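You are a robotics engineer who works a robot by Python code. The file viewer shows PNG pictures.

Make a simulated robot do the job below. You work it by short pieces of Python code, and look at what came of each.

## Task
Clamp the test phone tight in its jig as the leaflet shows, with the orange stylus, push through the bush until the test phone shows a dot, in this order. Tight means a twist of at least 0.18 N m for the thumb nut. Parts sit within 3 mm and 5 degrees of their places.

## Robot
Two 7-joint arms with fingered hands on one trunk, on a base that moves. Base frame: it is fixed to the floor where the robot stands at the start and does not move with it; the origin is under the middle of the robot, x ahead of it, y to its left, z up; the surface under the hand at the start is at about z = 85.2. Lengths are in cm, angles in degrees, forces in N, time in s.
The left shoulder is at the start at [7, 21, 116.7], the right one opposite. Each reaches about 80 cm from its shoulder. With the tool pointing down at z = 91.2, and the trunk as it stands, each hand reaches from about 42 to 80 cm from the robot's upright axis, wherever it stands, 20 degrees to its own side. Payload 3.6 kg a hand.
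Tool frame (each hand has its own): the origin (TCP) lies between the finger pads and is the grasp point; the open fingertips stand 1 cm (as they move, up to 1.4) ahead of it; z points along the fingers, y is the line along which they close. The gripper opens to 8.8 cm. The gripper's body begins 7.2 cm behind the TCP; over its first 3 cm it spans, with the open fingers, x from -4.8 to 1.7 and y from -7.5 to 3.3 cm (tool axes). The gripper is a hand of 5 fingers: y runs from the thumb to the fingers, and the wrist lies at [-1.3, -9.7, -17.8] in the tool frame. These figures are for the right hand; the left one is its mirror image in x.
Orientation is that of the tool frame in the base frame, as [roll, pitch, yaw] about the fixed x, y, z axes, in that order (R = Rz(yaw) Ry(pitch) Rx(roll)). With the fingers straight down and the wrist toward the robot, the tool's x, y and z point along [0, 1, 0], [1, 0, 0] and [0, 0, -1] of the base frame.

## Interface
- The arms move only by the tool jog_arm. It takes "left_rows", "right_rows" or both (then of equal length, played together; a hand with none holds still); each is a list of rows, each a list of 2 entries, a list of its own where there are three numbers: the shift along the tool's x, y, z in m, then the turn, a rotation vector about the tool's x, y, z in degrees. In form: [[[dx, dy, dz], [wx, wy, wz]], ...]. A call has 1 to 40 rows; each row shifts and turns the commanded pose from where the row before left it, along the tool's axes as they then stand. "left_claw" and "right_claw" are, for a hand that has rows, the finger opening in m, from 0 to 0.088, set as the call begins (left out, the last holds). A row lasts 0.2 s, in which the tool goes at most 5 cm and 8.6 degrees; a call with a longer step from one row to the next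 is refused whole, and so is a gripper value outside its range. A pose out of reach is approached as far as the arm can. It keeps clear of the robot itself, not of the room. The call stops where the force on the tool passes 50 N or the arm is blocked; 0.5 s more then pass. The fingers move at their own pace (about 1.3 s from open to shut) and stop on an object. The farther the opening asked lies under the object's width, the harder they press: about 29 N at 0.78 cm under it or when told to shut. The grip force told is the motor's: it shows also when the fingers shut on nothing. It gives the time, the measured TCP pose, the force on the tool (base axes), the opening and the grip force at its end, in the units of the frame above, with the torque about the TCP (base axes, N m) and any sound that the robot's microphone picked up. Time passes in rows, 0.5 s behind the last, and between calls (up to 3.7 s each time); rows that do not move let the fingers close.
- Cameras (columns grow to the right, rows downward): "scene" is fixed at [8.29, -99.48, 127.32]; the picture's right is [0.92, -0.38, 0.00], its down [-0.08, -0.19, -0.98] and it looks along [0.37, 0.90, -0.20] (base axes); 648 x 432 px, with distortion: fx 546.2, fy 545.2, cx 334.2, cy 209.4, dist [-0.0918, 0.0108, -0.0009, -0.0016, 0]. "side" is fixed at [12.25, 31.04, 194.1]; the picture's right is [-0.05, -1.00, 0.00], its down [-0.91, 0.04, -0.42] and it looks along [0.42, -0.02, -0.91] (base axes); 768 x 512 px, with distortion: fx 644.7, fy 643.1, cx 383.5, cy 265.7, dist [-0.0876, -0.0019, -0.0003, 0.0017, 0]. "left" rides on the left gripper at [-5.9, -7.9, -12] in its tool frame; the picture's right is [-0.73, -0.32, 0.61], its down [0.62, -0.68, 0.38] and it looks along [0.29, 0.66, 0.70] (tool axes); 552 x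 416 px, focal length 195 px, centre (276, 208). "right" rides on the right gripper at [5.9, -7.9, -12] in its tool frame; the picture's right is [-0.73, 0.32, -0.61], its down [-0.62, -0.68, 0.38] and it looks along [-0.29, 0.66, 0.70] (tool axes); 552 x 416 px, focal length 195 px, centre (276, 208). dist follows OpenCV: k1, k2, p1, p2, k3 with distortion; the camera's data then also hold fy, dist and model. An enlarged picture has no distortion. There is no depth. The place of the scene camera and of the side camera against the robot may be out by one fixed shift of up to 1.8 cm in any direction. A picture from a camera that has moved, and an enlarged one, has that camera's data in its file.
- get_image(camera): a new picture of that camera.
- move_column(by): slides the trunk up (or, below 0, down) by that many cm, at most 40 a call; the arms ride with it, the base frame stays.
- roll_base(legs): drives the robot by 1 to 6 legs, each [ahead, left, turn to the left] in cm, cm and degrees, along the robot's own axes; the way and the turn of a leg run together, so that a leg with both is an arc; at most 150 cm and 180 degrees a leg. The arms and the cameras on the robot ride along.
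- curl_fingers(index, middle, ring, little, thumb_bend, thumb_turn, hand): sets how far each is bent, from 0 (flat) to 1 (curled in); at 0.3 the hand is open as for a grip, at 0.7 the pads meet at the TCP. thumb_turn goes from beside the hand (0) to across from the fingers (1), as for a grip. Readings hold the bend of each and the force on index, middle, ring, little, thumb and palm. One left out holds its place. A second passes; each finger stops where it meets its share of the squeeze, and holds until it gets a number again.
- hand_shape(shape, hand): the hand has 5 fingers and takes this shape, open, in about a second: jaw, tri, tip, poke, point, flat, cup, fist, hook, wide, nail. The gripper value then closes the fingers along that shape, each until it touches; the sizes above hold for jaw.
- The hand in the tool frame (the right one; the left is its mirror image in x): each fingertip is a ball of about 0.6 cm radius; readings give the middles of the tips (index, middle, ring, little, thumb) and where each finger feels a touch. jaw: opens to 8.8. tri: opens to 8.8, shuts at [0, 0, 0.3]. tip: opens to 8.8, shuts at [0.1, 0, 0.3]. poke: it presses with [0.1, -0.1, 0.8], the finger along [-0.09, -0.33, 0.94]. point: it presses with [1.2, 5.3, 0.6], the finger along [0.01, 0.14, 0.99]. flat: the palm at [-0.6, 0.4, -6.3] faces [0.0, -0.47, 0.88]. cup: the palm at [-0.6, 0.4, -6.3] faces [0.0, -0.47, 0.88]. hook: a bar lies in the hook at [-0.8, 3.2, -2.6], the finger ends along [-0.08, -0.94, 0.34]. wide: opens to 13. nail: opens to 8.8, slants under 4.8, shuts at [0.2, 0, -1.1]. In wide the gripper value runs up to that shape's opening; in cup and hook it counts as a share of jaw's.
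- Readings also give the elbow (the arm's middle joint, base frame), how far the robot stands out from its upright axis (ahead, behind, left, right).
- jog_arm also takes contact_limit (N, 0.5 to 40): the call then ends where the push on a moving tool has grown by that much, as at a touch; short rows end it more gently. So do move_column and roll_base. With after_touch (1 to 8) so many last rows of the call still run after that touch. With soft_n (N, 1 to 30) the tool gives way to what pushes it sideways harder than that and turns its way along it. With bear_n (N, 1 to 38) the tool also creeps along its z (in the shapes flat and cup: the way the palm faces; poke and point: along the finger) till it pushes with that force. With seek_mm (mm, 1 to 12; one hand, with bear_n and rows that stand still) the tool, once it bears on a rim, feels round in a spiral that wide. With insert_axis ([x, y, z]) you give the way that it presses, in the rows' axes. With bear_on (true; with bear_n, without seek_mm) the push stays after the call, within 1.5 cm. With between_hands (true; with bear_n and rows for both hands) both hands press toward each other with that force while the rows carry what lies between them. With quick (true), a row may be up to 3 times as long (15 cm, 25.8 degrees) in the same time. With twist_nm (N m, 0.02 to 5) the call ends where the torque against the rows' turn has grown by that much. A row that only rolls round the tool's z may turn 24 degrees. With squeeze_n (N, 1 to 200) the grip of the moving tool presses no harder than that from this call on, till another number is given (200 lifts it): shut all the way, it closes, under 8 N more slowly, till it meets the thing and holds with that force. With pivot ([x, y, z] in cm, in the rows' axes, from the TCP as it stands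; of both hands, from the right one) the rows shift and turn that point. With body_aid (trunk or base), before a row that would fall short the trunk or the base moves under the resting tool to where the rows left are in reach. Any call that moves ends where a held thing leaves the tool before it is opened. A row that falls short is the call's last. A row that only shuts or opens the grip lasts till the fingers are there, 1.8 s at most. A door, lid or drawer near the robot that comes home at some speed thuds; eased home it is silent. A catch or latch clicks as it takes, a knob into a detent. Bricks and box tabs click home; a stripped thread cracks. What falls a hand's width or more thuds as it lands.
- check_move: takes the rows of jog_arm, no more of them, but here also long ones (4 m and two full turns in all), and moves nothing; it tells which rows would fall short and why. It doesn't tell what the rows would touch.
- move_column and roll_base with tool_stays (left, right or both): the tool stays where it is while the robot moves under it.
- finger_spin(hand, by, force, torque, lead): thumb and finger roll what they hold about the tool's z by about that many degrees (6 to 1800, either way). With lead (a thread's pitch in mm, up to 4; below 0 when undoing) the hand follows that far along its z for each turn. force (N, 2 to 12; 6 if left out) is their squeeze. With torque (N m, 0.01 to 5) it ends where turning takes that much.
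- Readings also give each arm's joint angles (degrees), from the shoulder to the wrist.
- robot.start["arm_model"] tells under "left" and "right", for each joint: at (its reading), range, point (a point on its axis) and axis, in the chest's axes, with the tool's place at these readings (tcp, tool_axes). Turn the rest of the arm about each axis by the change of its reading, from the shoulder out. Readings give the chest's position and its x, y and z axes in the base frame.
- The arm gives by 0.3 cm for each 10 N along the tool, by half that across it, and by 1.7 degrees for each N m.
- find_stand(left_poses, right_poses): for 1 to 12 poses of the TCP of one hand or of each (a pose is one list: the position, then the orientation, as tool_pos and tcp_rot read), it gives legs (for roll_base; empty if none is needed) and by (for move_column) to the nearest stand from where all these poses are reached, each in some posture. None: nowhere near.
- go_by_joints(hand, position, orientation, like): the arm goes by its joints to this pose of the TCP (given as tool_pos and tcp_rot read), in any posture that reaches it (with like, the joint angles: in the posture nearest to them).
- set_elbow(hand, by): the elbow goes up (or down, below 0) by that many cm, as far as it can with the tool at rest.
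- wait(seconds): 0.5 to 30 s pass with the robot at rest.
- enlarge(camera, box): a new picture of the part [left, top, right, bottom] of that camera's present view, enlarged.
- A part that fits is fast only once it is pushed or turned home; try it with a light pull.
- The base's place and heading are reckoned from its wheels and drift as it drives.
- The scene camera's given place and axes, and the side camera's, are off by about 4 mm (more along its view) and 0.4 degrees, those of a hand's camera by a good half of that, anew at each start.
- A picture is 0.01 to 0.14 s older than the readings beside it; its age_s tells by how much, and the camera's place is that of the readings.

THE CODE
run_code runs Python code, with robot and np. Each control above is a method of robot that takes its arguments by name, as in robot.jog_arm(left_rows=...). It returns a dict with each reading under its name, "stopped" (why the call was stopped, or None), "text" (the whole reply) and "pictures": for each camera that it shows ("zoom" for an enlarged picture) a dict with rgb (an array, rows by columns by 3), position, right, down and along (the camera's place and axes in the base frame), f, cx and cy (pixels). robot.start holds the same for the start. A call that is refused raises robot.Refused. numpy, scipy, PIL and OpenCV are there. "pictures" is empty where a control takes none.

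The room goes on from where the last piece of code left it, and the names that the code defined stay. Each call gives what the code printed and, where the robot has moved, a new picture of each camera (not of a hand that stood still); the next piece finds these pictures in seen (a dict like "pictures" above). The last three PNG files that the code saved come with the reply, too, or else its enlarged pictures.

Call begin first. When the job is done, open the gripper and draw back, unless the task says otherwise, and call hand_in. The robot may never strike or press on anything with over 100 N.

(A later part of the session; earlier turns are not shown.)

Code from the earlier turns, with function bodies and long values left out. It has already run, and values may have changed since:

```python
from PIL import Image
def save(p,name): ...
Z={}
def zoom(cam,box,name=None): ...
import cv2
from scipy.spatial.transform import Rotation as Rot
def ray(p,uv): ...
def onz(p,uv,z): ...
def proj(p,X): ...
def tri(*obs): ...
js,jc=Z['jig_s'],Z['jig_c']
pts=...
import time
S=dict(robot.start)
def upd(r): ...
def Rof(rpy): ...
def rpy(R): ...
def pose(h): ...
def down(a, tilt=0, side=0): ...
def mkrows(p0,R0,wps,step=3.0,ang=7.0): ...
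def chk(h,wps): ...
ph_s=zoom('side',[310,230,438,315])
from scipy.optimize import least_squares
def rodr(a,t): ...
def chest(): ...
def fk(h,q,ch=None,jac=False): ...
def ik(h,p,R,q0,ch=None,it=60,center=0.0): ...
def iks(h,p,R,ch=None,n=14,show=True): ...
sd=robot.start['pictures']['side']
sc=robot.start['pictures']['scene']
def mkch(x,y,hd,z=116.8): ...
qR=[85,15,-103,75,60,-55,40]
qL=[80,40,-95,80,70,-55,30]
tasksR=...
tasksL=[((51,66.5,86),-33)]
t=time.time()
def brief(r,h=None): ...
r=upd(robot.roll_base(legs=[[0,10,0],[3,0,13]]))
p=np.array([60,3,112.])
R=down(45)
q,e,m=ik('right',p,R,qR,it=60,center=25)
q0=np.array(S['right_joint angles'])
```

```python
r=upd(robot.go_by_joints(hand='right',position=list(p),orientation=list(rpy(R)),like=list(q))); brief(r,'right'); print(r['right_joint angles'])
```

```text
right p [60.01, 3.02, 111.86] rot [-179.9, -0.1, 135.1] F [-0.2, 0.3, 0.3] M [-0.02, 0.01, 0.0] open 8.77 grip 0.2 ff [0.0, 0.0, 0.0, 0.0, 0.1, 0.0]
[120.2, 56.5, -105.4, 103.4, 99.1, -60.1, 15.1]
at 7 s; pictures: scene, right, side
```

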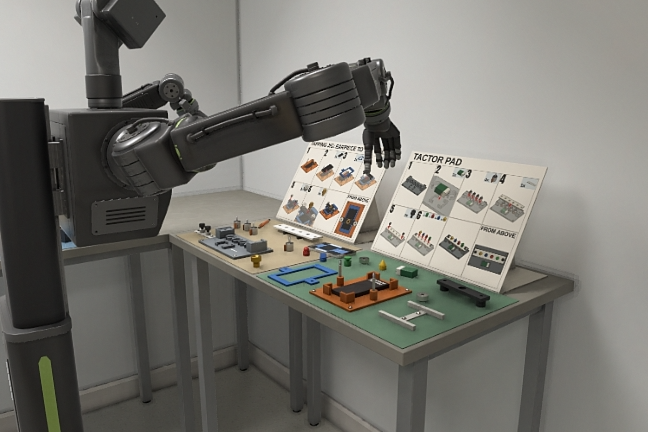

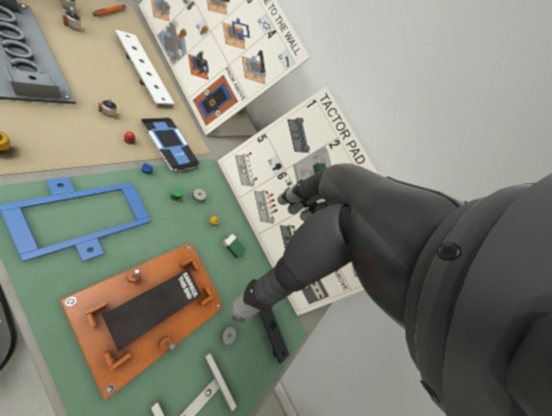

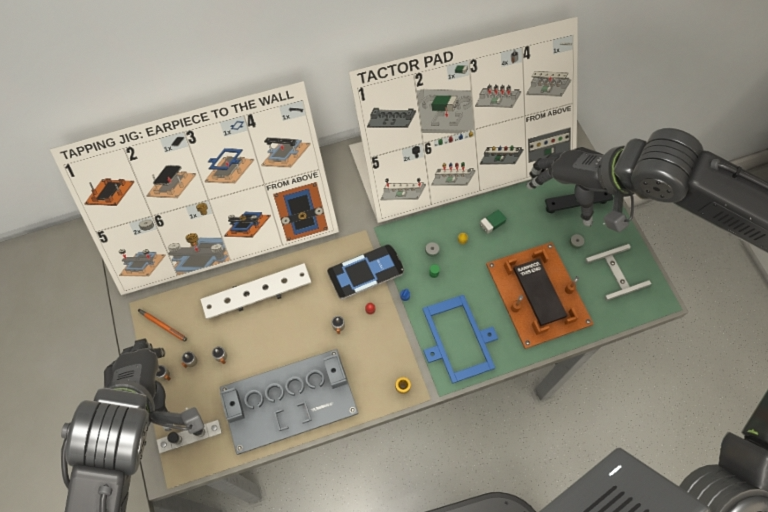

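```python
CMD={}
def go(h,wps,step=3.0,ang=7.0,claw=None,quiet=False,fromcmd=False,hold=0,**kw):
    if isinstance(wps,tuple): wps=[wps]
    p0,R0=CMD[h] if fromcmd else pose(h)
    rows=mkrows(p0,R0,wps,step,ang)+[[[0,0,0],[0,0,0]]]*hold
    r=None
    for i in range(0,len(rows),40):
        a={h+'_rows':rows[i:i+40]}
        if claw is not None: a[h+'_claw']=claw/100
        r=upd(robot.jog_arm(**a,**kw))
        if r.get('stopped'): break
    Rl=R0
    for w in wps:
        if w[1] is not None: Rl=w[1]
    CMD[h]=(np.array(wps[-1][0],float),Rl) if not r.get('stopped') else pose(h)
    if not quiet or r.get('stopped'): brief(r,h)
    return r
def plane(cs):
    P=np.array([tri((sd,a),(sc,b))[0] for a,b in cs]); e1=(P[1]-P[0]+P[2]-P[3])/2; e2=(P[3]-P[0]+P[2]-P[1])/2
    return P,e1,e2
L1=plane([((52,150),(313,138)),((304,82),(395,148)),((339,233),(352,243)),((123,294),(276,217))])
L2=plane([((350,70),(413,150)),((578,18),(548,166)),((576,167),(499,292)),((380,221),(371,249))])
print(L1[0],L2[0])
F={}
ex,ey=np.array([0,-1.,0]),np.array([-1.,0,0])
def onplane(p,uv,X0,n):
    o,d=ray(p,uv); return o+d*((X0-o)@n)/(d@n)
for nm,L,uvs in [('A',L1,[(110,190),(230,165),(285,150),(300,210),(195,255),(140,262),(250,103)]),('B',L2,[(385,72),(447,110),(500,97),(550,85),(402,190),(502,155),(548,140)])]:
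    a=L[1]/np.linalg.norm(L[1]); b=L[2]-a*(a@L[2]); b/=np.linalg.norm(b); n=np.cross(a,b)
    for i,uv in enumerate(uvs): F[nm+str(i)]=dict(X=onplane(sd,uv,L[0].mean(0),n),e1=a,e2=b,half=2.0)
def addF(n,X,half=1.2): F[n]=dict(X=np.array(X,float),e1=ex,e2=ey,half=half)
addF('text',onz(js,(303,143),87.5),1.5)
addF('stim',onz(ph_s,(422,208),86.8),1.5)
for i,uv in enumerate([(205,222),(335,172),(395,295),(262,350)]): addF('ph%d'%i,onz(ph_s,uv,86.8),0.9)
addF('fhL',[45.14,20.95,86.45],0.7);addF('fhR',[48.16,10.62,86.45],0.7)
addF('nutR',[65.6,-8.09,87.14],0.7);addF('nutL',[64.84,19.46,87.15],0.7)
addF('term',onz(sd,(322,408),86.8),1.5)
for n,X in [('sNL',[46.21,4.17,86.55]),('sNR',[49.61,-7.37,86.55]),('sFR',[65,-2.9,86.55]),('sFL',onz(js,(143,127),86.55))]: addF(n,X,0.55)
SZ={'side':(768,512),'scene':(648,432),'left':(552,416),'right':(552,416)}
def zat(cam,X,rad,full=None,name=None):
    full=full or robot.get_image(camera=cam)['pictures'][cam]
    d=np.array(X)-np.array(full['position']); zc=d@np.array(full['along'])
    if zc<3: return None
    uv=proj(full,X); W,H=SZ[cam]
    if not(8<uv[0]<W-8 and 8<uv[1]<H-8): return None
    hh=max(H/12,full['f']*rad/zc); hw=hh*W/H
    hh=min(hh,H/2);hw=min(hw,W/2)
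    u=np.clip(uv[0],hw,W-hw);v=np.clip(uv[1],hh,H-hh)
    return zoom(cam,np.round([u-hw,v-hh,u+hw,v+hh]),name)
VIEWS=[]
def collect(cam):
    full=robot.get_image(camera=cam)['pictures'][cam]
    V=dict(cam=cam,z={},pose=pose(cam) if cam in('left','right') else None,full=full)
    for n,f in F.items():
        z=zat(cam,f['X'],f['half']*1.5+1.5,full)
        if z is not None: V['z'][n]=z
    VIEWS.append(V); return V
t=time.time()
for c in ['side','scene','right']: print(c,len(collect(c)['z']),time.time()-t)
save(VIEWS[-1]['z']['text'],'a.png')
```

```text
[[ 73.78  80.33 112.58]
 [ 84.72  40.4  112.2 ]
 [ 69.74  36.62  86.4 ]
 [ 59.12  76.53  86.65]] [[ 86.5   32.86 112.34]
 [ 97.36  -7.58 111.98]
 [ 82.81 -11.27  86.  ]
 [ 71.88  28.76  86.47]]
side 29 24.349823474884033
scene 29 44.41210865974426
right 26 58.15794110298157
at 7 s; pictures: a.png
```

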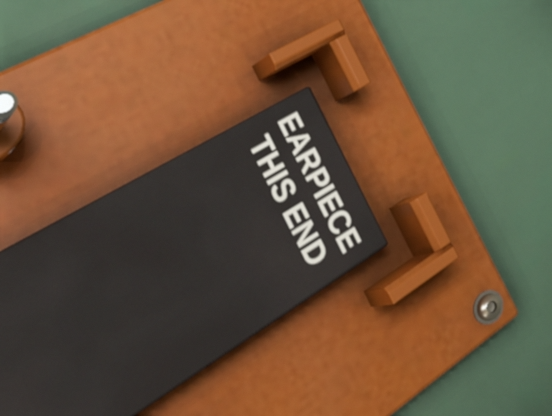

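```python
for p,R in [((58,-5,102),down(100)),((58,3,102),down(60)),((55,-2,104),down(0)),((58,22,102),down(25))]:
    r=go('right',(p,R))
    if r['stopped']: break
    print(len(collect('right')['z']),r['right_joint angles'])
```

```text
right p [57.93, -4.96, 102.07] rot [179.8, 0.0, -170.1] F [-0.4, 0.2, 0.3] M [-0.01, 0.03, 0.0] open 8.77 grip 0.0 ff [0.0, 0.0, 0.0, 0.0, 0.0, 0.1]
  > right joints allow a turn about the tool's z of: [160.0, -20.0]
28 [101.6, 63.3, -99.7, 89.3, 128.7, -73.6, -66.3]
right p [58.15, 2.94, 101.93] rot [179.9, 0.0, 149.9] F [0.2, 0.7, 0.3] M [-0.03, -0.02, 0.02] open 8.77 grip 0.1 ff [0.0, 0.1, 0.0, 0.0, 0.0, 0.2]
  > right joints allow a turn about the tool's z of: [130.0, -70.0]
28 [108.9, 61.0, -108.0, 108.3, 99.4, -48.7, -2.1]
right p [54.99, -2.05, 104.29] rot [179.8, 0.1, 89.8] F [0.0, 0.3, -0.1] M [0.0, -0.03, 0.0] open 8.77 grip 0.0 ff [0.0, 0.0, 0.0, 0.0, 0.1, 0.0]
  > right joints allow a turn about the tool's z of: [60.0, -130.0]
15 [123.3, 62.7, -116.7, 128.2, 66.8, -75.6, 81.0]
right p [57.64, 22.07, 101.92] rot [-179.8, -0.2, 115.2] F [-0.1, 0.3, 0.0] M [-0.04, -0.03, 0.0] open 8.77 grip 0.1 ff [0.0, 0.1, 0.0, 0.0, 0.0, 0.0]
  > right joints allow a turn about the tool's z of: [80.0, -100.0]
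21 [110.4, 23.1, -109.5, 100.1, 70.7, -60.7, 73.3]
at 16 s; pictures: scene, right, side, 217_zoom.png, 218_zoom.png, 219_zoom.png
```

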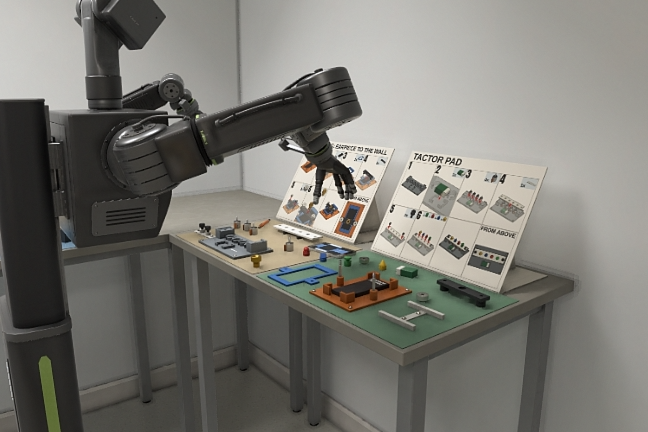

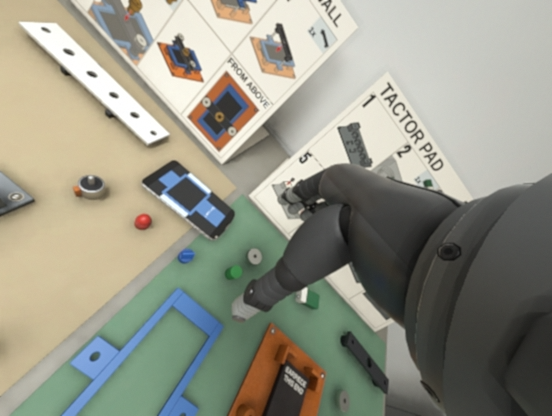

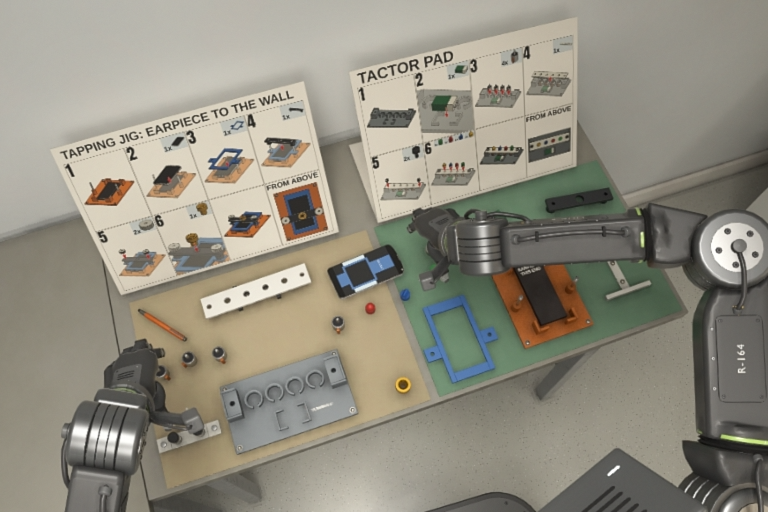

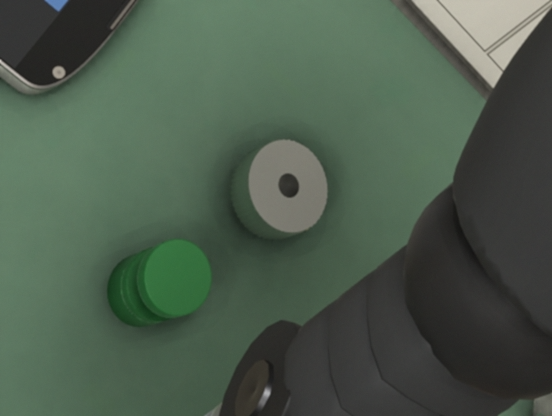

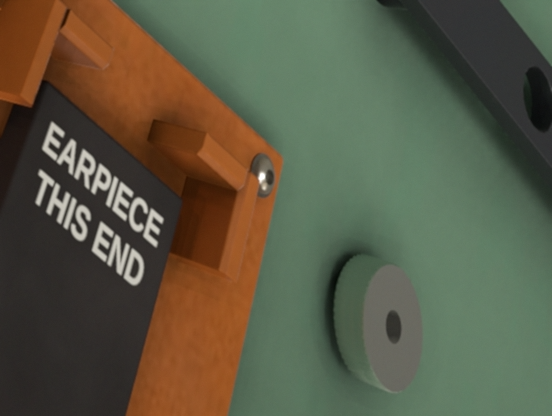

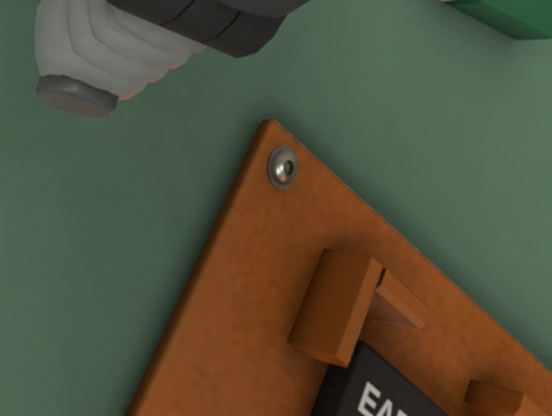

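```python
def projN(p,X):
    d=np.asarray(X,float)-np.array(p['position'])
    x=d@np.array(p['right']);y=d@np.array(p['down']);z=d@np.array(p['along'])
    x=x/z;y=y/z
    if 'dist' in p and p['dist'] is not None:
        k1,k2,p1,p2,k3=p['dist']; r2=x*x+y*y; s=1+k1*r2+k2*r2*r2+k3*r2**3
        x,y=x*s+2*p1*x*y+p2*(r2+2*x*x), y*s+p1*(r2+2*y*y)+2*p2*x*y
    return np.stack([p['cx']+p['f']*x,p['cy']+p.get('fy',p['f'])*y],-1)
def patch(p,X,e1,e2,half,res,half2=None):
    n=int(round(half/res)); g=np.arange(-n,n+1)*res
    n2=n if half2 is None else int(round(half2/res)); g2=np.arange(-n2,n2+1)*res
    P=np.array(X)+g[None,:,None]*e1+g2[:,None,None]*e2
    uv=projN(p,P).astype(np.float32)
    return cv2.remap(np.asarray(p['rgb']).astype(np.uint8),uv[...,0],uv[...,1],cv2.INTER_CUBIC)
CAL={c:np.zeros(6) for c in SZ}
def corr(p,cam,d=None,extra=None):
    d=CAL[cam] if d is None else d
    if extra is not None: d=d+extra
    R=np.array([p['right'],p['down'],p['along']],float).T
    U,_,Vt=np.linalg.svd(R);R=U@Vt
    q=dict(p); q['position']=np.array(p['position'],float)+R@d[:3]
    R2=R@Rot.from_rotvec(d[3:],degrees=True).as_matrix()
    q['right'],q['down'],q['along']=R2.T
    return q
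def gray(a): return cv2.cvtColor(a,cv2.COLOR_RGB2GRAY).astype(np.float32)
def match(search,thr):
    O=[]
    for n,f in F.items():
        res=0.025
        ref=corr(VIEWS[0]['z'][n],'side')
        nrm=np.cross(f['e1'],f['e2'])
        T=cv2.GaussianBlur(gray(patch(ref,f['X'],f['e1'],f['e2'],f['half'],res)),(0,0),1.5)
        O.append((0,n,projN(ref,f['X']),1.0))
        for i,V in enumerate(VIEWS[1:],1):
            if n not in V['z']: continue
            p=corr(V['z'][n],V['cam'])
            I=cv2.GaussianBlur(gray(patch(p,f['X'],f['e1'],f['e2'],f['half']+search,res)),(0,0),1.5)
            C=cv2.matchTemplate(I,T,cv2.TM_CCOEFF_NORMED); _,mx,_,(a,b)=cv2.minMaxLoc(C)
            if mx<thr or a in(0,C.shape[1]-1) or b in (0,C.shape[0]-1): continue
            da=0.5*(C[b,a-1]-C[b,a+1])/(C[b,a-1]-2*mx+C[b,a+1]);db=0.5*(C[b-1,a]-C[b+1,a])/(C[b-1,a]-2*mx+C[b+1,a])
            c=(C.shape[0]-1)/2
            O.append((i,n,projN(p,f['X']+f['e1']*(a+da-c)*res+f['e2']*(b+db-c)*res),mx))
    return O
VX={}
def BA(O,cams):
    names=[n for n in F if sum(o[1]==n for o in O)>=2]; O=[o for o in O if o[1] in names]
    hv=[i for i,V in enumerate(VIEWS) if V['pose'] is not None]
    nc=len(cams)
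    def unpack(x):
        return {c:x[6*i:6*i+6] for i,c in enumerate(cams)},{v:x[6*nc+6*i:6*nc+6*i+6] for i,v in enumerate(hv)},dict(zip(names,x[6*nc+6*len(hv):].reshape(-1,3)))
    def res(x,full=False):
        C,E,P=unpack(x); out=[]
        cv_={i:corr(V['full'],V['cam'],C[V['cam']],E.get(i)) for i,V in enumerate(VIEWS)}
        for i,n,uv,sc_ in O:
            z=VIEWS[i]['z'][n];c=cv_[i];d=P[n]-c['position'];zz=d@c['along']
            e=np.array([d@c['right']/zz-(uv[0]-z['cx'])/z['f'],d@c['down']/zz-(uv[1]-z['cy'])/z['f']])*zz
            out+=list(e/(0.02 if n[0]!='s' or n=='stim' else 0.05))
        if full: return np.array(out).reshape(-1,2)
        for c in cams: out+=list(C[c]/(np.array([1.2]*3+[.4]*3) if c in('side','scene') else np.array([.25]*3+[.3]*3)))
        for v in hv: out+=list(E[v]/np.array([.03]*3+[.06]*3))
        return np.array(out)
    x0=np.concatenate([CAL[c] for c in cams]+[VX.get(v,np.zeros(6)) for v in hv]+[F[n]['X'] for n in names])
    s=least_squares(res,x0,loss='soft_l1',max_nfev=25)
    C,E,P=unpack(s.x); CAL.update(C); VX.update(E)
    for n in names: F[n]['X']=P[n]
    e=np.linalg.norm(res(s.x,True),axis=1)
    print('obs',len(O),'median',np.median(e),'bad',[(O[i][0],O[i][1],round(e[i],1)) for i in np.where(e>4)[0]])
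    for c in cams: print(c,CAL[c])
    return O,e
t=time.time()
O=match(2.2,0.8); BA(O,['side','scene','right']); print(time.time()-t)
O=match(0.4,0.8); O,e=BA(O,['side','scene','right'])
for v in VX: print(v,VX[v],sum(o[0]==v for o in O))
for n in F: print(n,F[n]['X'],sum(o[1]==n for o in O))
```

```text
obs 133 median 0.5519588549828168 bad [(1, 'A0', np.float64(5.1)), (3, 'B6', np.float64(97.5)), (4, 'B6', np.float64(85.4)), (5, 'stim', np.float64(348.6)), (6, 'nutR', np.float64(212.6)), (0, 'sNR', np.float64(26.2)), (2, 'sNR', np.float64(58.2)), (4, 'sNR', np.float64(37.6)), (5, 'sNR', np.float64(34.4))]
side [-0.33 -0.2   0.62  0.14  0.09 -0.03]
scene [ 0.82 -0.17  1.31 -0.26 -0.48 -0.21]
right [ 0.1   0.22 -0.39  0.48 -0.29 -0.04]
13.302510976791382
obs 131 median 0.27889670393179083 bad []
side [-0.71 -0.5   0.76  0.11  0.2   0.29]
scene [ 0.26  0.15  1.21 -0.23 -0.11 -0.17]
right [ 0.04  0.13 -0.07  0.24 -0.11  0.18]
2 [ 0.01  0.1  -0.01 -0.01  0.02 -0.04] 18
3 [ 0.01 -0.02  0.03 -0.03  0.    0.06] 15
4 [-0.04  0.08 -0.    0.04 -0.01 -0.01] 21
5 [ 0.02 -0.09 -0.02  0.05  0.    0.05] 12
6 [-0.01 -0.01 -0.   -0.04 -0.01 -0.05] 14
A0 [ 71.34  74.13 103.46] 2
A1 [ 75.88  54.4  102.16] 5
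A2 [ 78.4   45.05 102.14] 6
A3 [72.5  43.66 91.65] 5
A4 [65.64 63.12 88.98] 5
A5 [64.01 72.61 90.53] 4
A6 [ 82.17  49.7  110.52] 4
B0 [ 87.59  27.36 110.24] 5
B1 [ 85.6   16.42 101.99] 3
B2 [ 88.21   6.52 101.87] 3
B3 [ 90.73  -3.15 101.71] 3
B4 [76.45 24.72 90.43] 5
B5 [82.49  5.25 91.74] 4
B6 [85.25 -4.04 92.15] 5
text [60.64  2.34 86.93] 7
stim [63.22 29.49 86.24] 5
ph0 [63.09 36.15 86.25] 5
ph1 [64.58 32.11 86.24] 5
ph2 [60.38 30.47 86.24] 6
ph3 [58.77 34.56 86.25] 6
fhL [46.16 21.27 85.83] 6
fhR [49.15 10.9  85.82] 6
nutR [66.4  -7.89 86.71] 7
nutL [65.79 19.7  86.73] 6
term [37.24 40.64 86.17] 4
sNL [46.21  4.17 86.55] 0
sNR [48.93 -7.58 88.28] 0
sFR [65.89 -2.7  86.04] 4
sFL [62.19  8.96 85.99] 5
at 16 s; pictures: none, as the robot has not moved
```

```python
from PIL import ImageDraw
def cz(name): return corr(Z[name],'side' if name.endswith('_s') else 'scene' if name.endswith('_c') else 'right' if name.endswith('_r') else 'left')
js,jc,fs,fc,bs,bc=[cz(n) for n in ['jig_s','jig_c','frame_s','frame_c','bridge_s','bridge_c']]
for k,(a,b) in pts.items(): print(k,*tri((js,a),(jc,b)))
for k,(a,b) in {'fhL':((260,304),(273,205)),'fhR':((512,219),(432,276)),'fNL':((349,433),(166,246)),'fNR':((538,368),(281,299)),'fFR':((398,43),(587,222)),'fFL':((218,102),(468,175)),'bush':((131,440),(97,128))}.items(): print(k,*tri((fs,a),(fc,b)))
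for k,(a,b) in {'bL':((197,205),(294,112)),'bM':((355,175),(400,156)),'bR':((510,146),(513,203)),'nutR':((341,421),(162,192))}.items(): print(k,*tri((bs,a),(bc,b)))
def UV(a): a=np.radians(a); return np.array([np.cos(a),np.sin(a),0]),np.array([-np.sin(a),np.cos(a),0])
def ortho(p,X,a,hu,hv,res=0.02,name=None,grid=1.0,marks=()):
    # picture: up = heading a (u), left = v ; ticks in cm
    u,v=UV(a); I=patch(p,X,-v,-u,hv,res,hu); im=Image.fromarray(I); d=ImageDraw.Draw(im,'RGBA'); H,W=I.shape[:2]
    if grid:
        for k in np.arange(-int(hv/grid),int(hv/grid)+1)*grid:
            x=(W-1)/2-k/res; d.line([x,0,x,H],fill=(255,255,0,110 if k==0 else 45)); d.text((x+2,2),'%g'%k,fill=(255,255,255,255))
        for k in np.arange(-int(hu/grid),int(hu/grid)+1)*grid:
            y=(H-1)/2-k/res; d.line([0,y,W,y],fill=(255,255,0,110 if k==0 else 45)); d.text((2,y+2),'%g'%k,fill=(255,255,255,255))
    for m in marks:
        dd=np.array(m)-np.array(X); x=(W-1)/2-dd@v/res;y=(H-1)/2-dd@u/res; d.line([x-6,y,x+6,y],fill=(255,0,0,255));d.line([x,y-6,x,y+6],fill=(255,0,0,255))
    if name: im.save(name+'.png')
    return im
ortho(js,[56.5,0.9,86.93],16.4,9,7,name='a')
ortho(cz('ph_s'),[61.9,32.1,86.24],-68,7.5,5,name='b')
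ortho(fs,[48.9,16.4,85.82],16.2,8.5,7.5,name='c')
```

```text
scrNL [46.8   4.56 86.05] [0.01 0.01]
scrNR [50.15 -6.98 86.04] [0.02 0.02]
scrFR [65.48 -2.54 86.04] [0.01 0.01]
studL [53.41  5.85 91.61] [0.04 0.04]
studR [56.39 -4.47 91.59] [0.05 0.05]
padNR [51.53 -3.17 86.94] [0.48 0.48]
padFR [62.51  0.16 87.06] [0.04 0.04]
padNL [49.72  1.9  86.92] [0.05 0.05]
fhL [45.79 21.36 85.82] [0.01 0.01]
fhR [48.77 11.01 85.82] [0. 0.]
fNL [40.5  18.35 85.72] [0.02 0.02]
fNR [42.7  10.73 85.8 ] [0.06 0.06]
fFR [56.61 14.73 85.79] [0.03 0.03]
fFL [54.45 22.32 85.74] [0.04 0.04]
bush [40.05 26.91 88.11] [0. 0.]
bL [73.79 -4.2  87.49] [0.01 0.01]
bM [74.64 -9.55 87.5 ] [0.01 0.01]
bR [ 75.46 -14.84  87.51] [0. 0.]
nutR [66.06 -7.73 86.73] [0.01 0.01]
at 16 s; pictures: a.png, b.png, c.png
```

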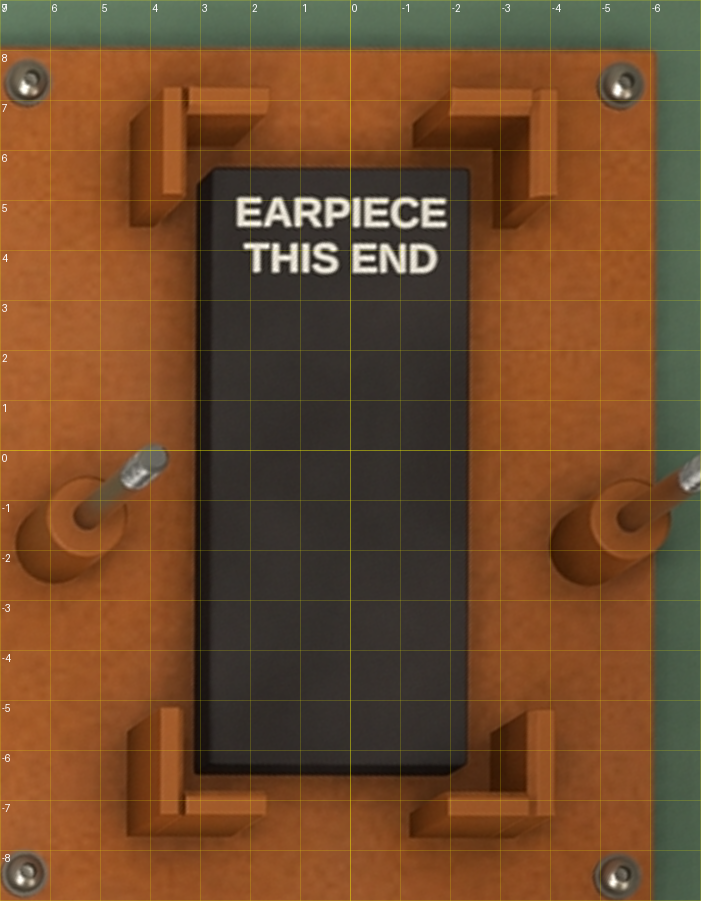

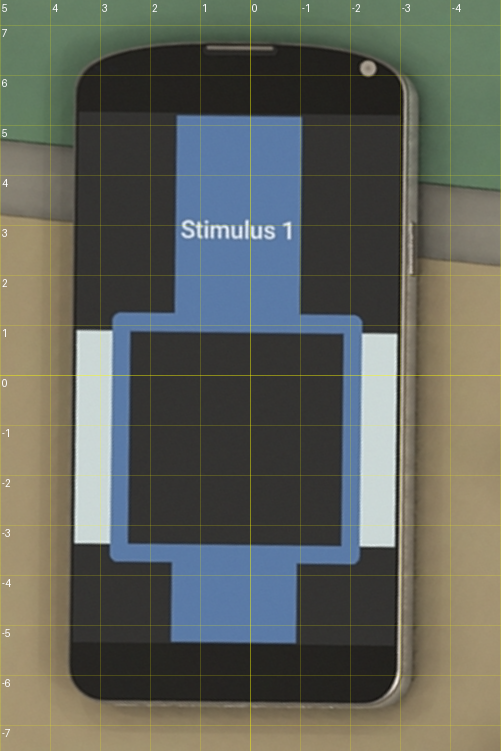

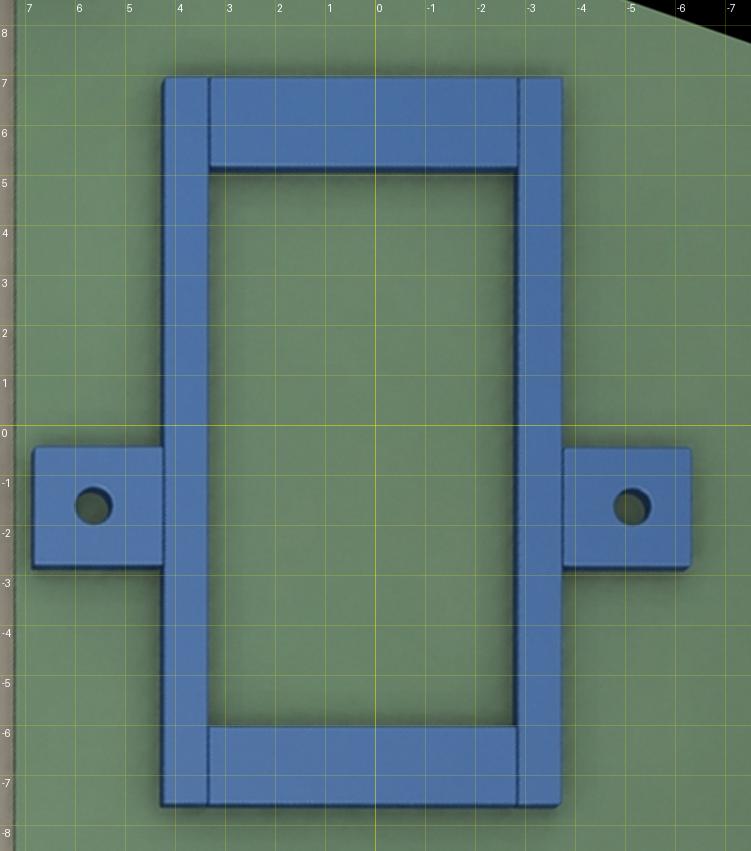

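```python
JA=16.13; ju,jv=UV(JA); JC=np.array([56.13,1.01,0]); 
PA=-68.7; pu,pv=UV(PA); PC=np.array([62.16,32.2,0])
ez=np.array([0,0,1.])
for n,uv in [('red',(361,480)),('blue',(572,400)),('green',(742,262))]:
    X=onz(cz('ph_s'),uv,86); print(n,X,(X-PC)@pu,(X-PC)@pv)
r=upd(robot.hand_shape(shape='tri',hand='right')); print(r['right_fingertips'],r['right_bend'],r['right_opening'])
r=go('right',(PC+pu*1.0+ez*97,down(PA+90)))
def look(cam,X,rad,name=None):
    z=zat(cam,X,rad,name=name)
    return None if z is None else corr(z,cam)
a=look('right',PC+ez*86,8,'a'); b=look('scene',PC+ez*93,12,'b')
```

```text
red [54.5  31.76 86.  ] -2.372383653198402 -7.2964759559742145
blue [56.73 25.31 86.  ] 4.445860502031159 -7.563703917328425
green [60.99 19.81 86.  ] 11.116370912672656 -5.590661442166187
[[0.69, 4.96, 0.26], [-0.76, 5.01, 0.31], [-2.15, -0.64, -4.24], [-3.12, -0.71, -4.72], [0.02, -4.97, 0.09]] [0.31, 0.3, 0.92, 0.92, 0.3, 0.97] 8.63
right p [62.44, 31.16, 96.88] rot [-179.9, 0.4, 111.6] F [0.1, 0.4, 0.2] M [-0.02, -0.01, -0.01] open 8.63 grip 0.0 ff [0.0, 0.1, 0.0, 0.1, 0.1, 0.0]
  > right joints allow a turn about the tool's z of: [50.0, -80.0]
at 18 s; pictures: scene, right, side, a.png, b.png
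```

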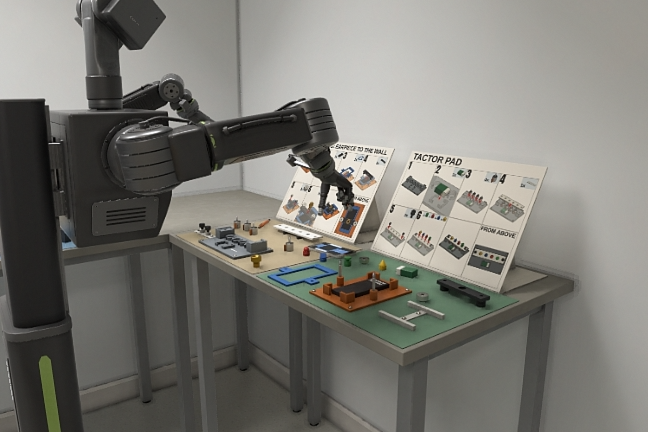

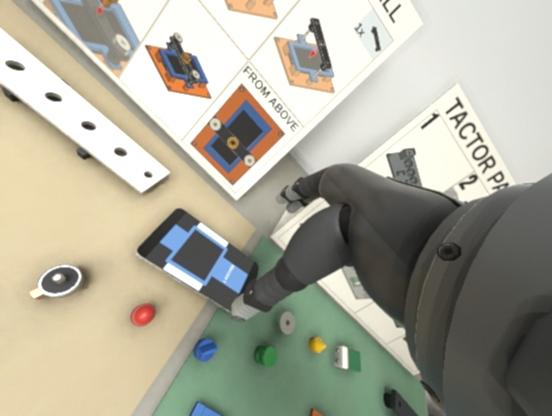

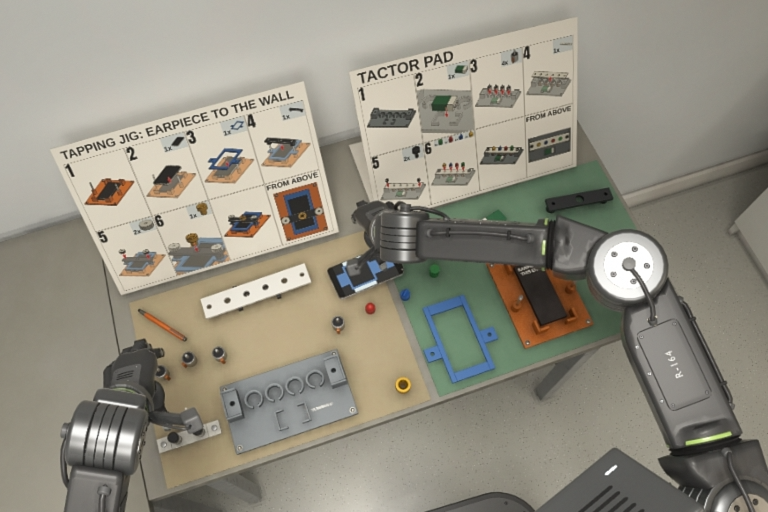

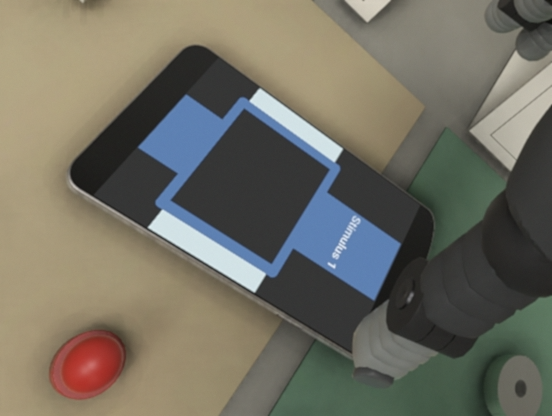

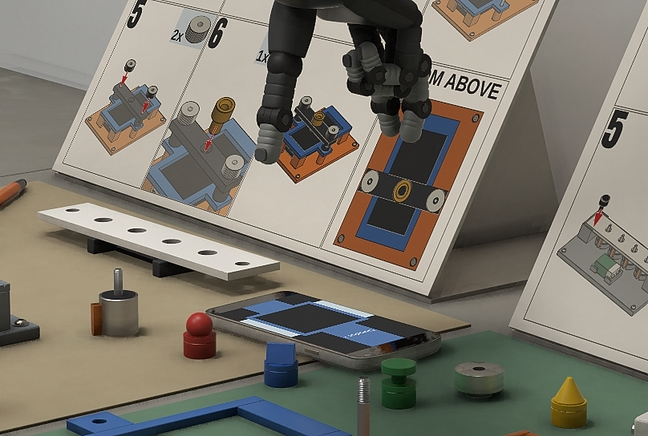

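```python
def settle(h,p,R,n=2,tol=0.04,atol=0.2,**kw):
    r=None
    for i in range(n):
        p0,R0=pose(h)
        if np.linalg.norm(p0-p)<tol and np.degrees(Rot.from_matrix(R0.T@R).magnitude())<atol: break
        r=go(h,(p,R),quiet=True,**kw)
        if r['stopped']: break
    p0,R0=pose(h); print('settled',p0,'err',p0-p,Rot.from_matrix(R0@R.T).as_rotvec(degrees=True))
    return r
G=PC+pu*1.15; RG=down(PA+90)
go('right',(G+ez*88.3,RG),step=2); settle('right',G+ez*88.3,RG)
a=look('right',PC+ez*86,6,'a'); b=look('scene',PC+ez*87,6,'b')
```

```text
right p [62.71, 31.09, 88.49] rot [179.9, 0.2, 111.2] F [1.3, -0.7, -0.6] M [0.04, 0.0, -0.02] open 8.63 grip 0.1 ff [0.1, 0.0, 0.0, 0.0, 0.0, 0.0]
  > right joints allow a turn about the tool's z of: [50.0, -70.0]
settled [62.62 31.06 88.36] err [ 0.04 -0.07  0.06] [ 0.33 -0.3  -0.1 ]
at 20 s; pictures: scene, right, side, a.png, b.png
```

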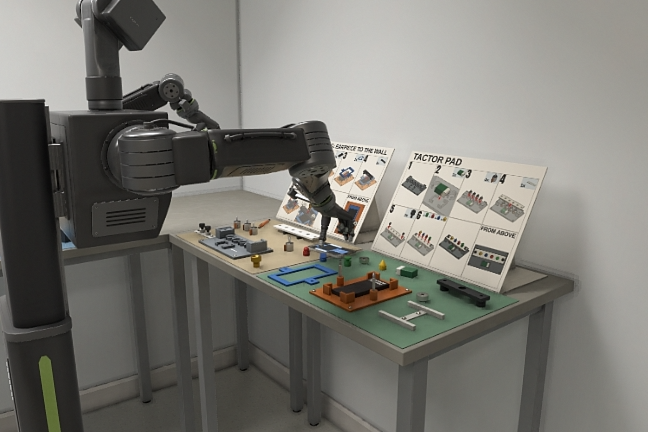

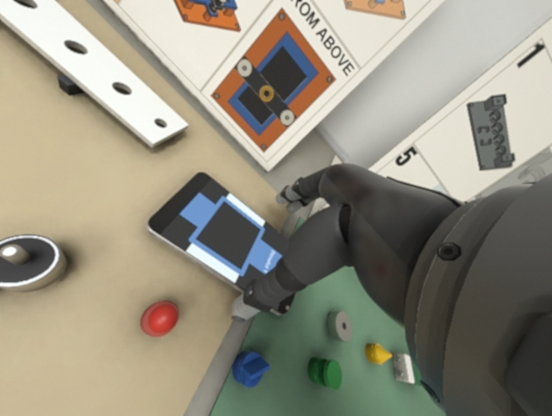

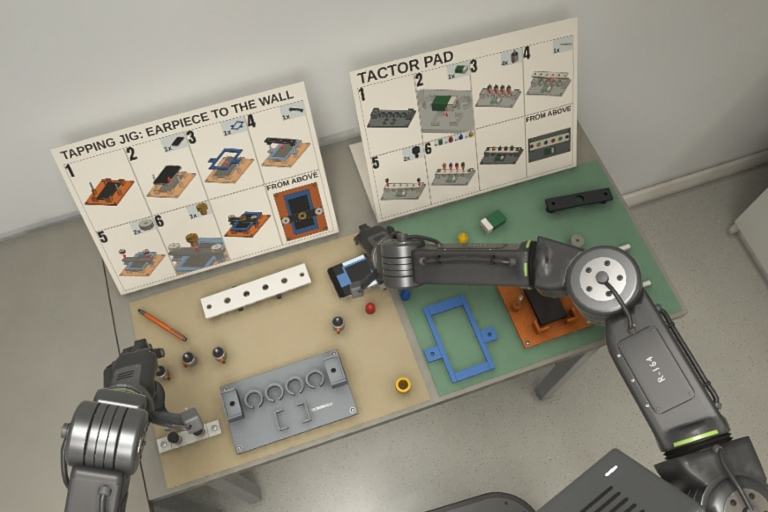

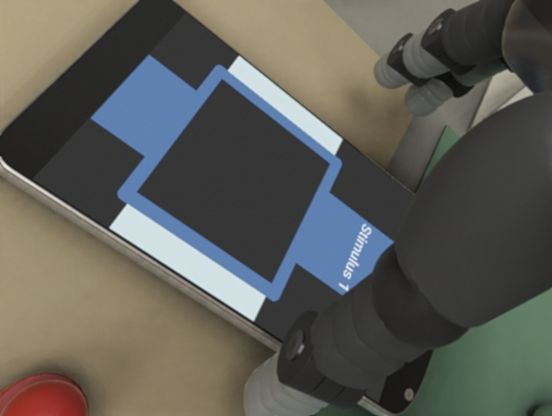

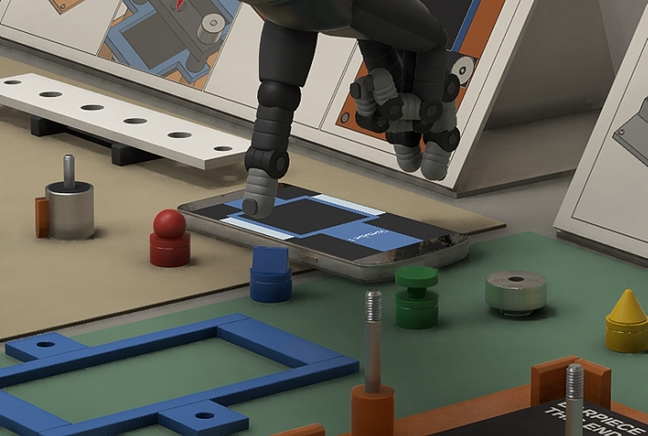

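```python
r=go('right',(G+ez*88.3,RG),claw=7.9,hold=3); print(r['right_fingertips'])
r=go('right',(G+ez*85.9,RG),step=0.15,contact_limit=3); print(r['right_fingertips'])
a=look('right',PC+ez*86,6,'a'); b=look('scene',PC+ez*87,6,'b')
```

```text
right p [62.53, 31.24, 88.39] rot [-180.0, 0.3, 111.1] F [-0.4, 0.1, -0.1] M [0.02, 0.01, 0.04] open 8.08 grip 0.1 ff [0.0, 0.1, 0.1, 0.0, 0.1, 0.0]
  > right joints allow a turn about the tool's z of: [50.0, -70.0]
[[0.69, 4.45, 0.45], [-0.74, 4.45, 0.38], [-2.13, -0.62, -4.74], [-2.97, -0.72, -5.17], [0.01, -4.37, 0.33]]
STOPPED: stopped in row 17 (right hand): the force on the tool changed by as much as was asked; the commanded pose now lies on the row's line, as far along as the tool got
right p [62.82, 30.97, 86.21] rot [179.9, -0.2, 111.6] F [-0.6, -0.6, 1.3] M [0.02, -0.03, 0.0] open 8.03 grip 0.1 ff [0.1, 0.7, 0.1, 0.0, 0.0, 0.0]
  > right joints allow a turn about the tool's z of: [50.0, -70.0]
  > stopped in row 17 (right hand): the force on the tool changed by as much as was asked; the commanded pose now lies on the row's line, as far along as the tool got
[[0.65, 4.48, 0.4], [-0.7, 4.51, 0.26], [-2.07, -0.54, -4.46], [-3.16, -0.72, -5.18], [0.0, -4.62, 0.22]]
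at 25 s; pictures: scene, right, side, a.png, b.png
```

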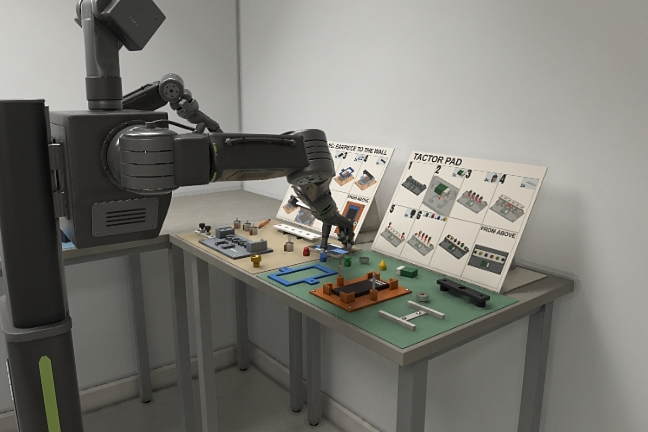

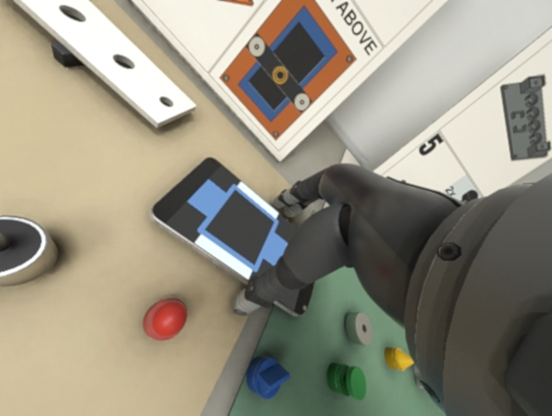

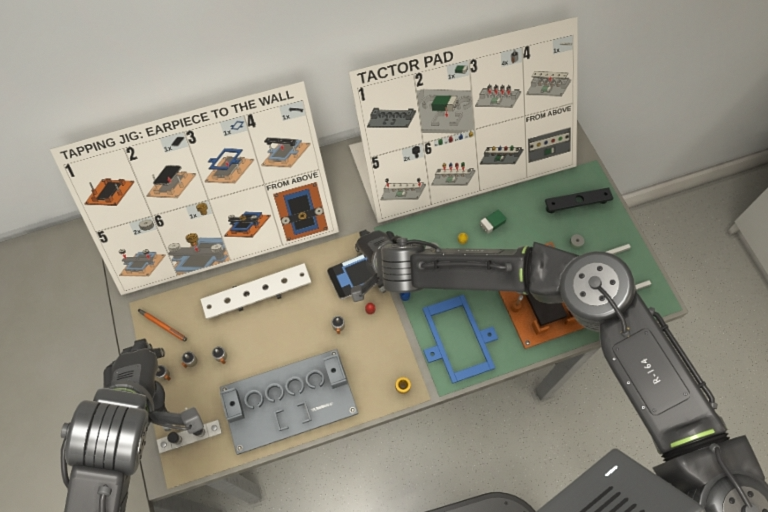

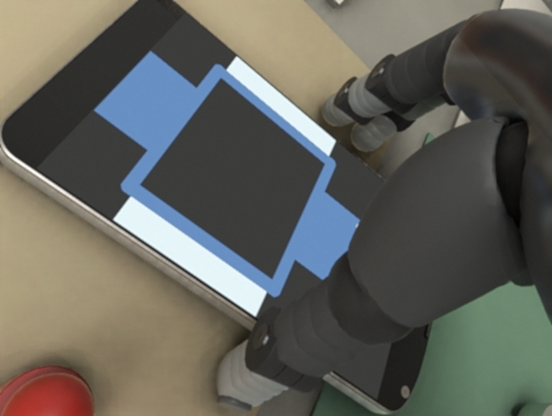

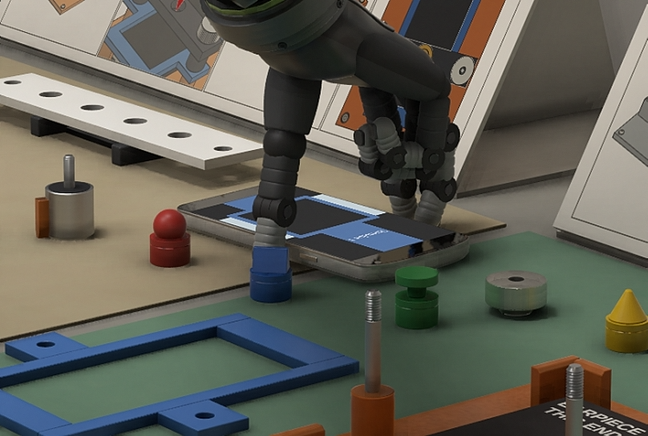

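```python
settle('right',G+ez*86.45,RG,n=1)
def grip(h,claw,n=1,**kw):
    r=upd(robot.jog_arm(**{h+'_rows':[[[0,0,0],[0,0,0]]]*n,h+'_claw':claw/100},**kw)); brief(r,h); print(r[h+'_fingertips']); return r
r=grip('right',0,n=6,squeeze_n=14)
a=look('right',PC+ez*86,6,'a'); b=look('scene',PC+ez*87,6,'b')
```

```text
settled [62.39 31.19 86.39] err [-0.19  0.06 -0.06] [ 0.09  0.04 -0.2 ]
right p [62.37, 31.21, 86.43] rot [180.0, -0.1, 111.0] F [0.2, 0.6, 0.5] M [0.0, -0.01, 0.0] open 6.25 grip 13.7 ff [7.0, 5.6, 0.1, 0.0, 12.5, 0.0]
  > right joints allow a turn about the tool's z of: [50.0, -70.0]
  > heard: click
[[0.73, 3.74, 0.26], [-0.67, 3.81, 0.28], [-2.07, -0.66, -5.21], [-3.15, -0.51, -5.67], [-0.02, -3.52, 0.29]]
at 28 s; pictures: scene, right, side, a.png, b.png
```

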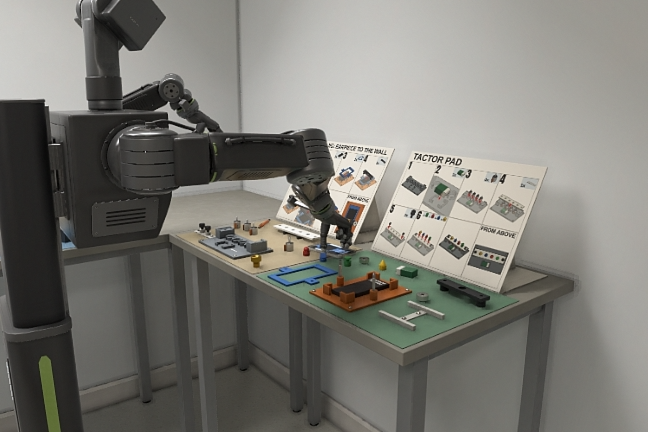

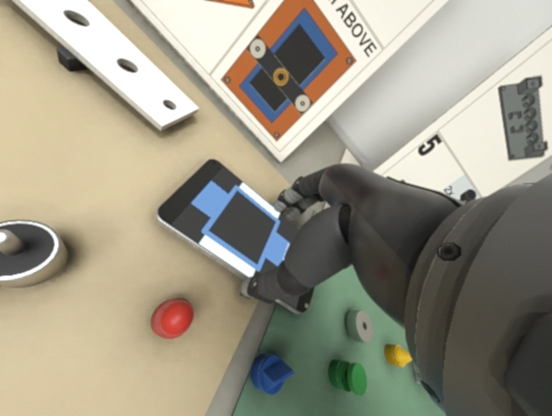

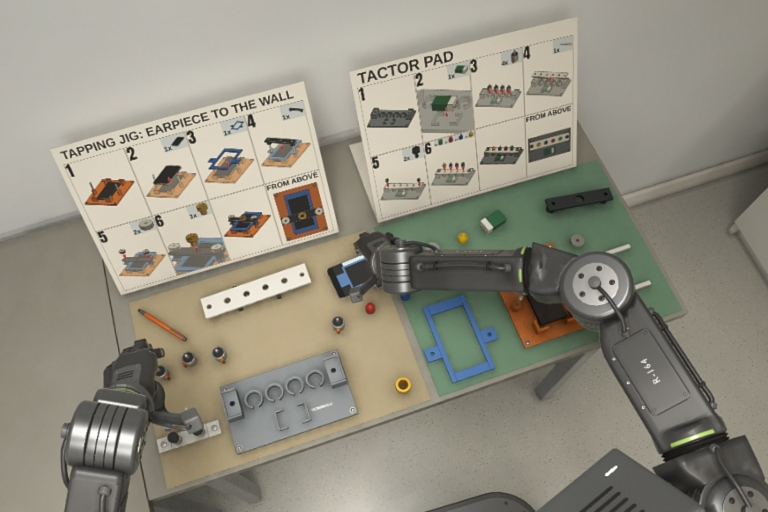

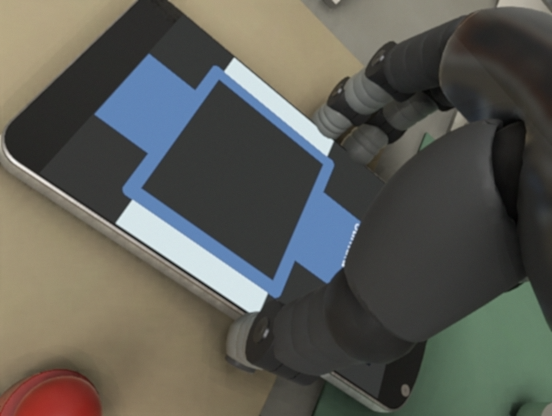

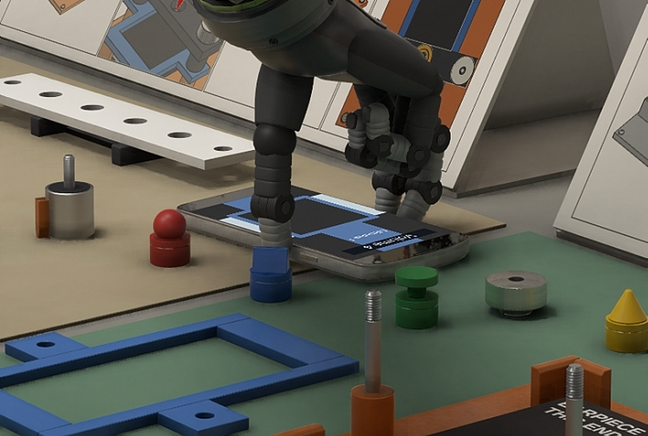

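```python
b=look('scene',PC+pu*4+ez*86.24,3,'b')
r=grip('right',8.0,n=4)
b2=look('scene',PC+pu*4+ez*86.24,3)
ortho(b,PC+pu*3.5+ez*86.24,PA,3,4,res=0.0125,name='a',grid=0)
ortho(b2,PC+pu*3.5+ez*86.24,PA,3,4,res=0.0125,name='c',grid=0)
```

```text
right p [62.37, 31.21, 86.41] rot [-179.9, -0.1, 111.0] F [0.3, 0.4, -0.3] M [0.0, 0.02, -0.02] open 7.92 grip 0.0 ff [0.0, 0.1, 0.0, 0.1, 0.0, 0.0]
  > right joints allow a turn about the tool's z of: [50.0, -70.0]
[[0.64, 4.59, 0.29], [-0.66, 4.57, 0.33], [-2.07, -0.53, -4.72], [-3.07, -0.67, -5.21], [0.0, -4.61, 0.15]]
at 30 s; pictures: scene, right, side, b.png, a.png, c.png
```

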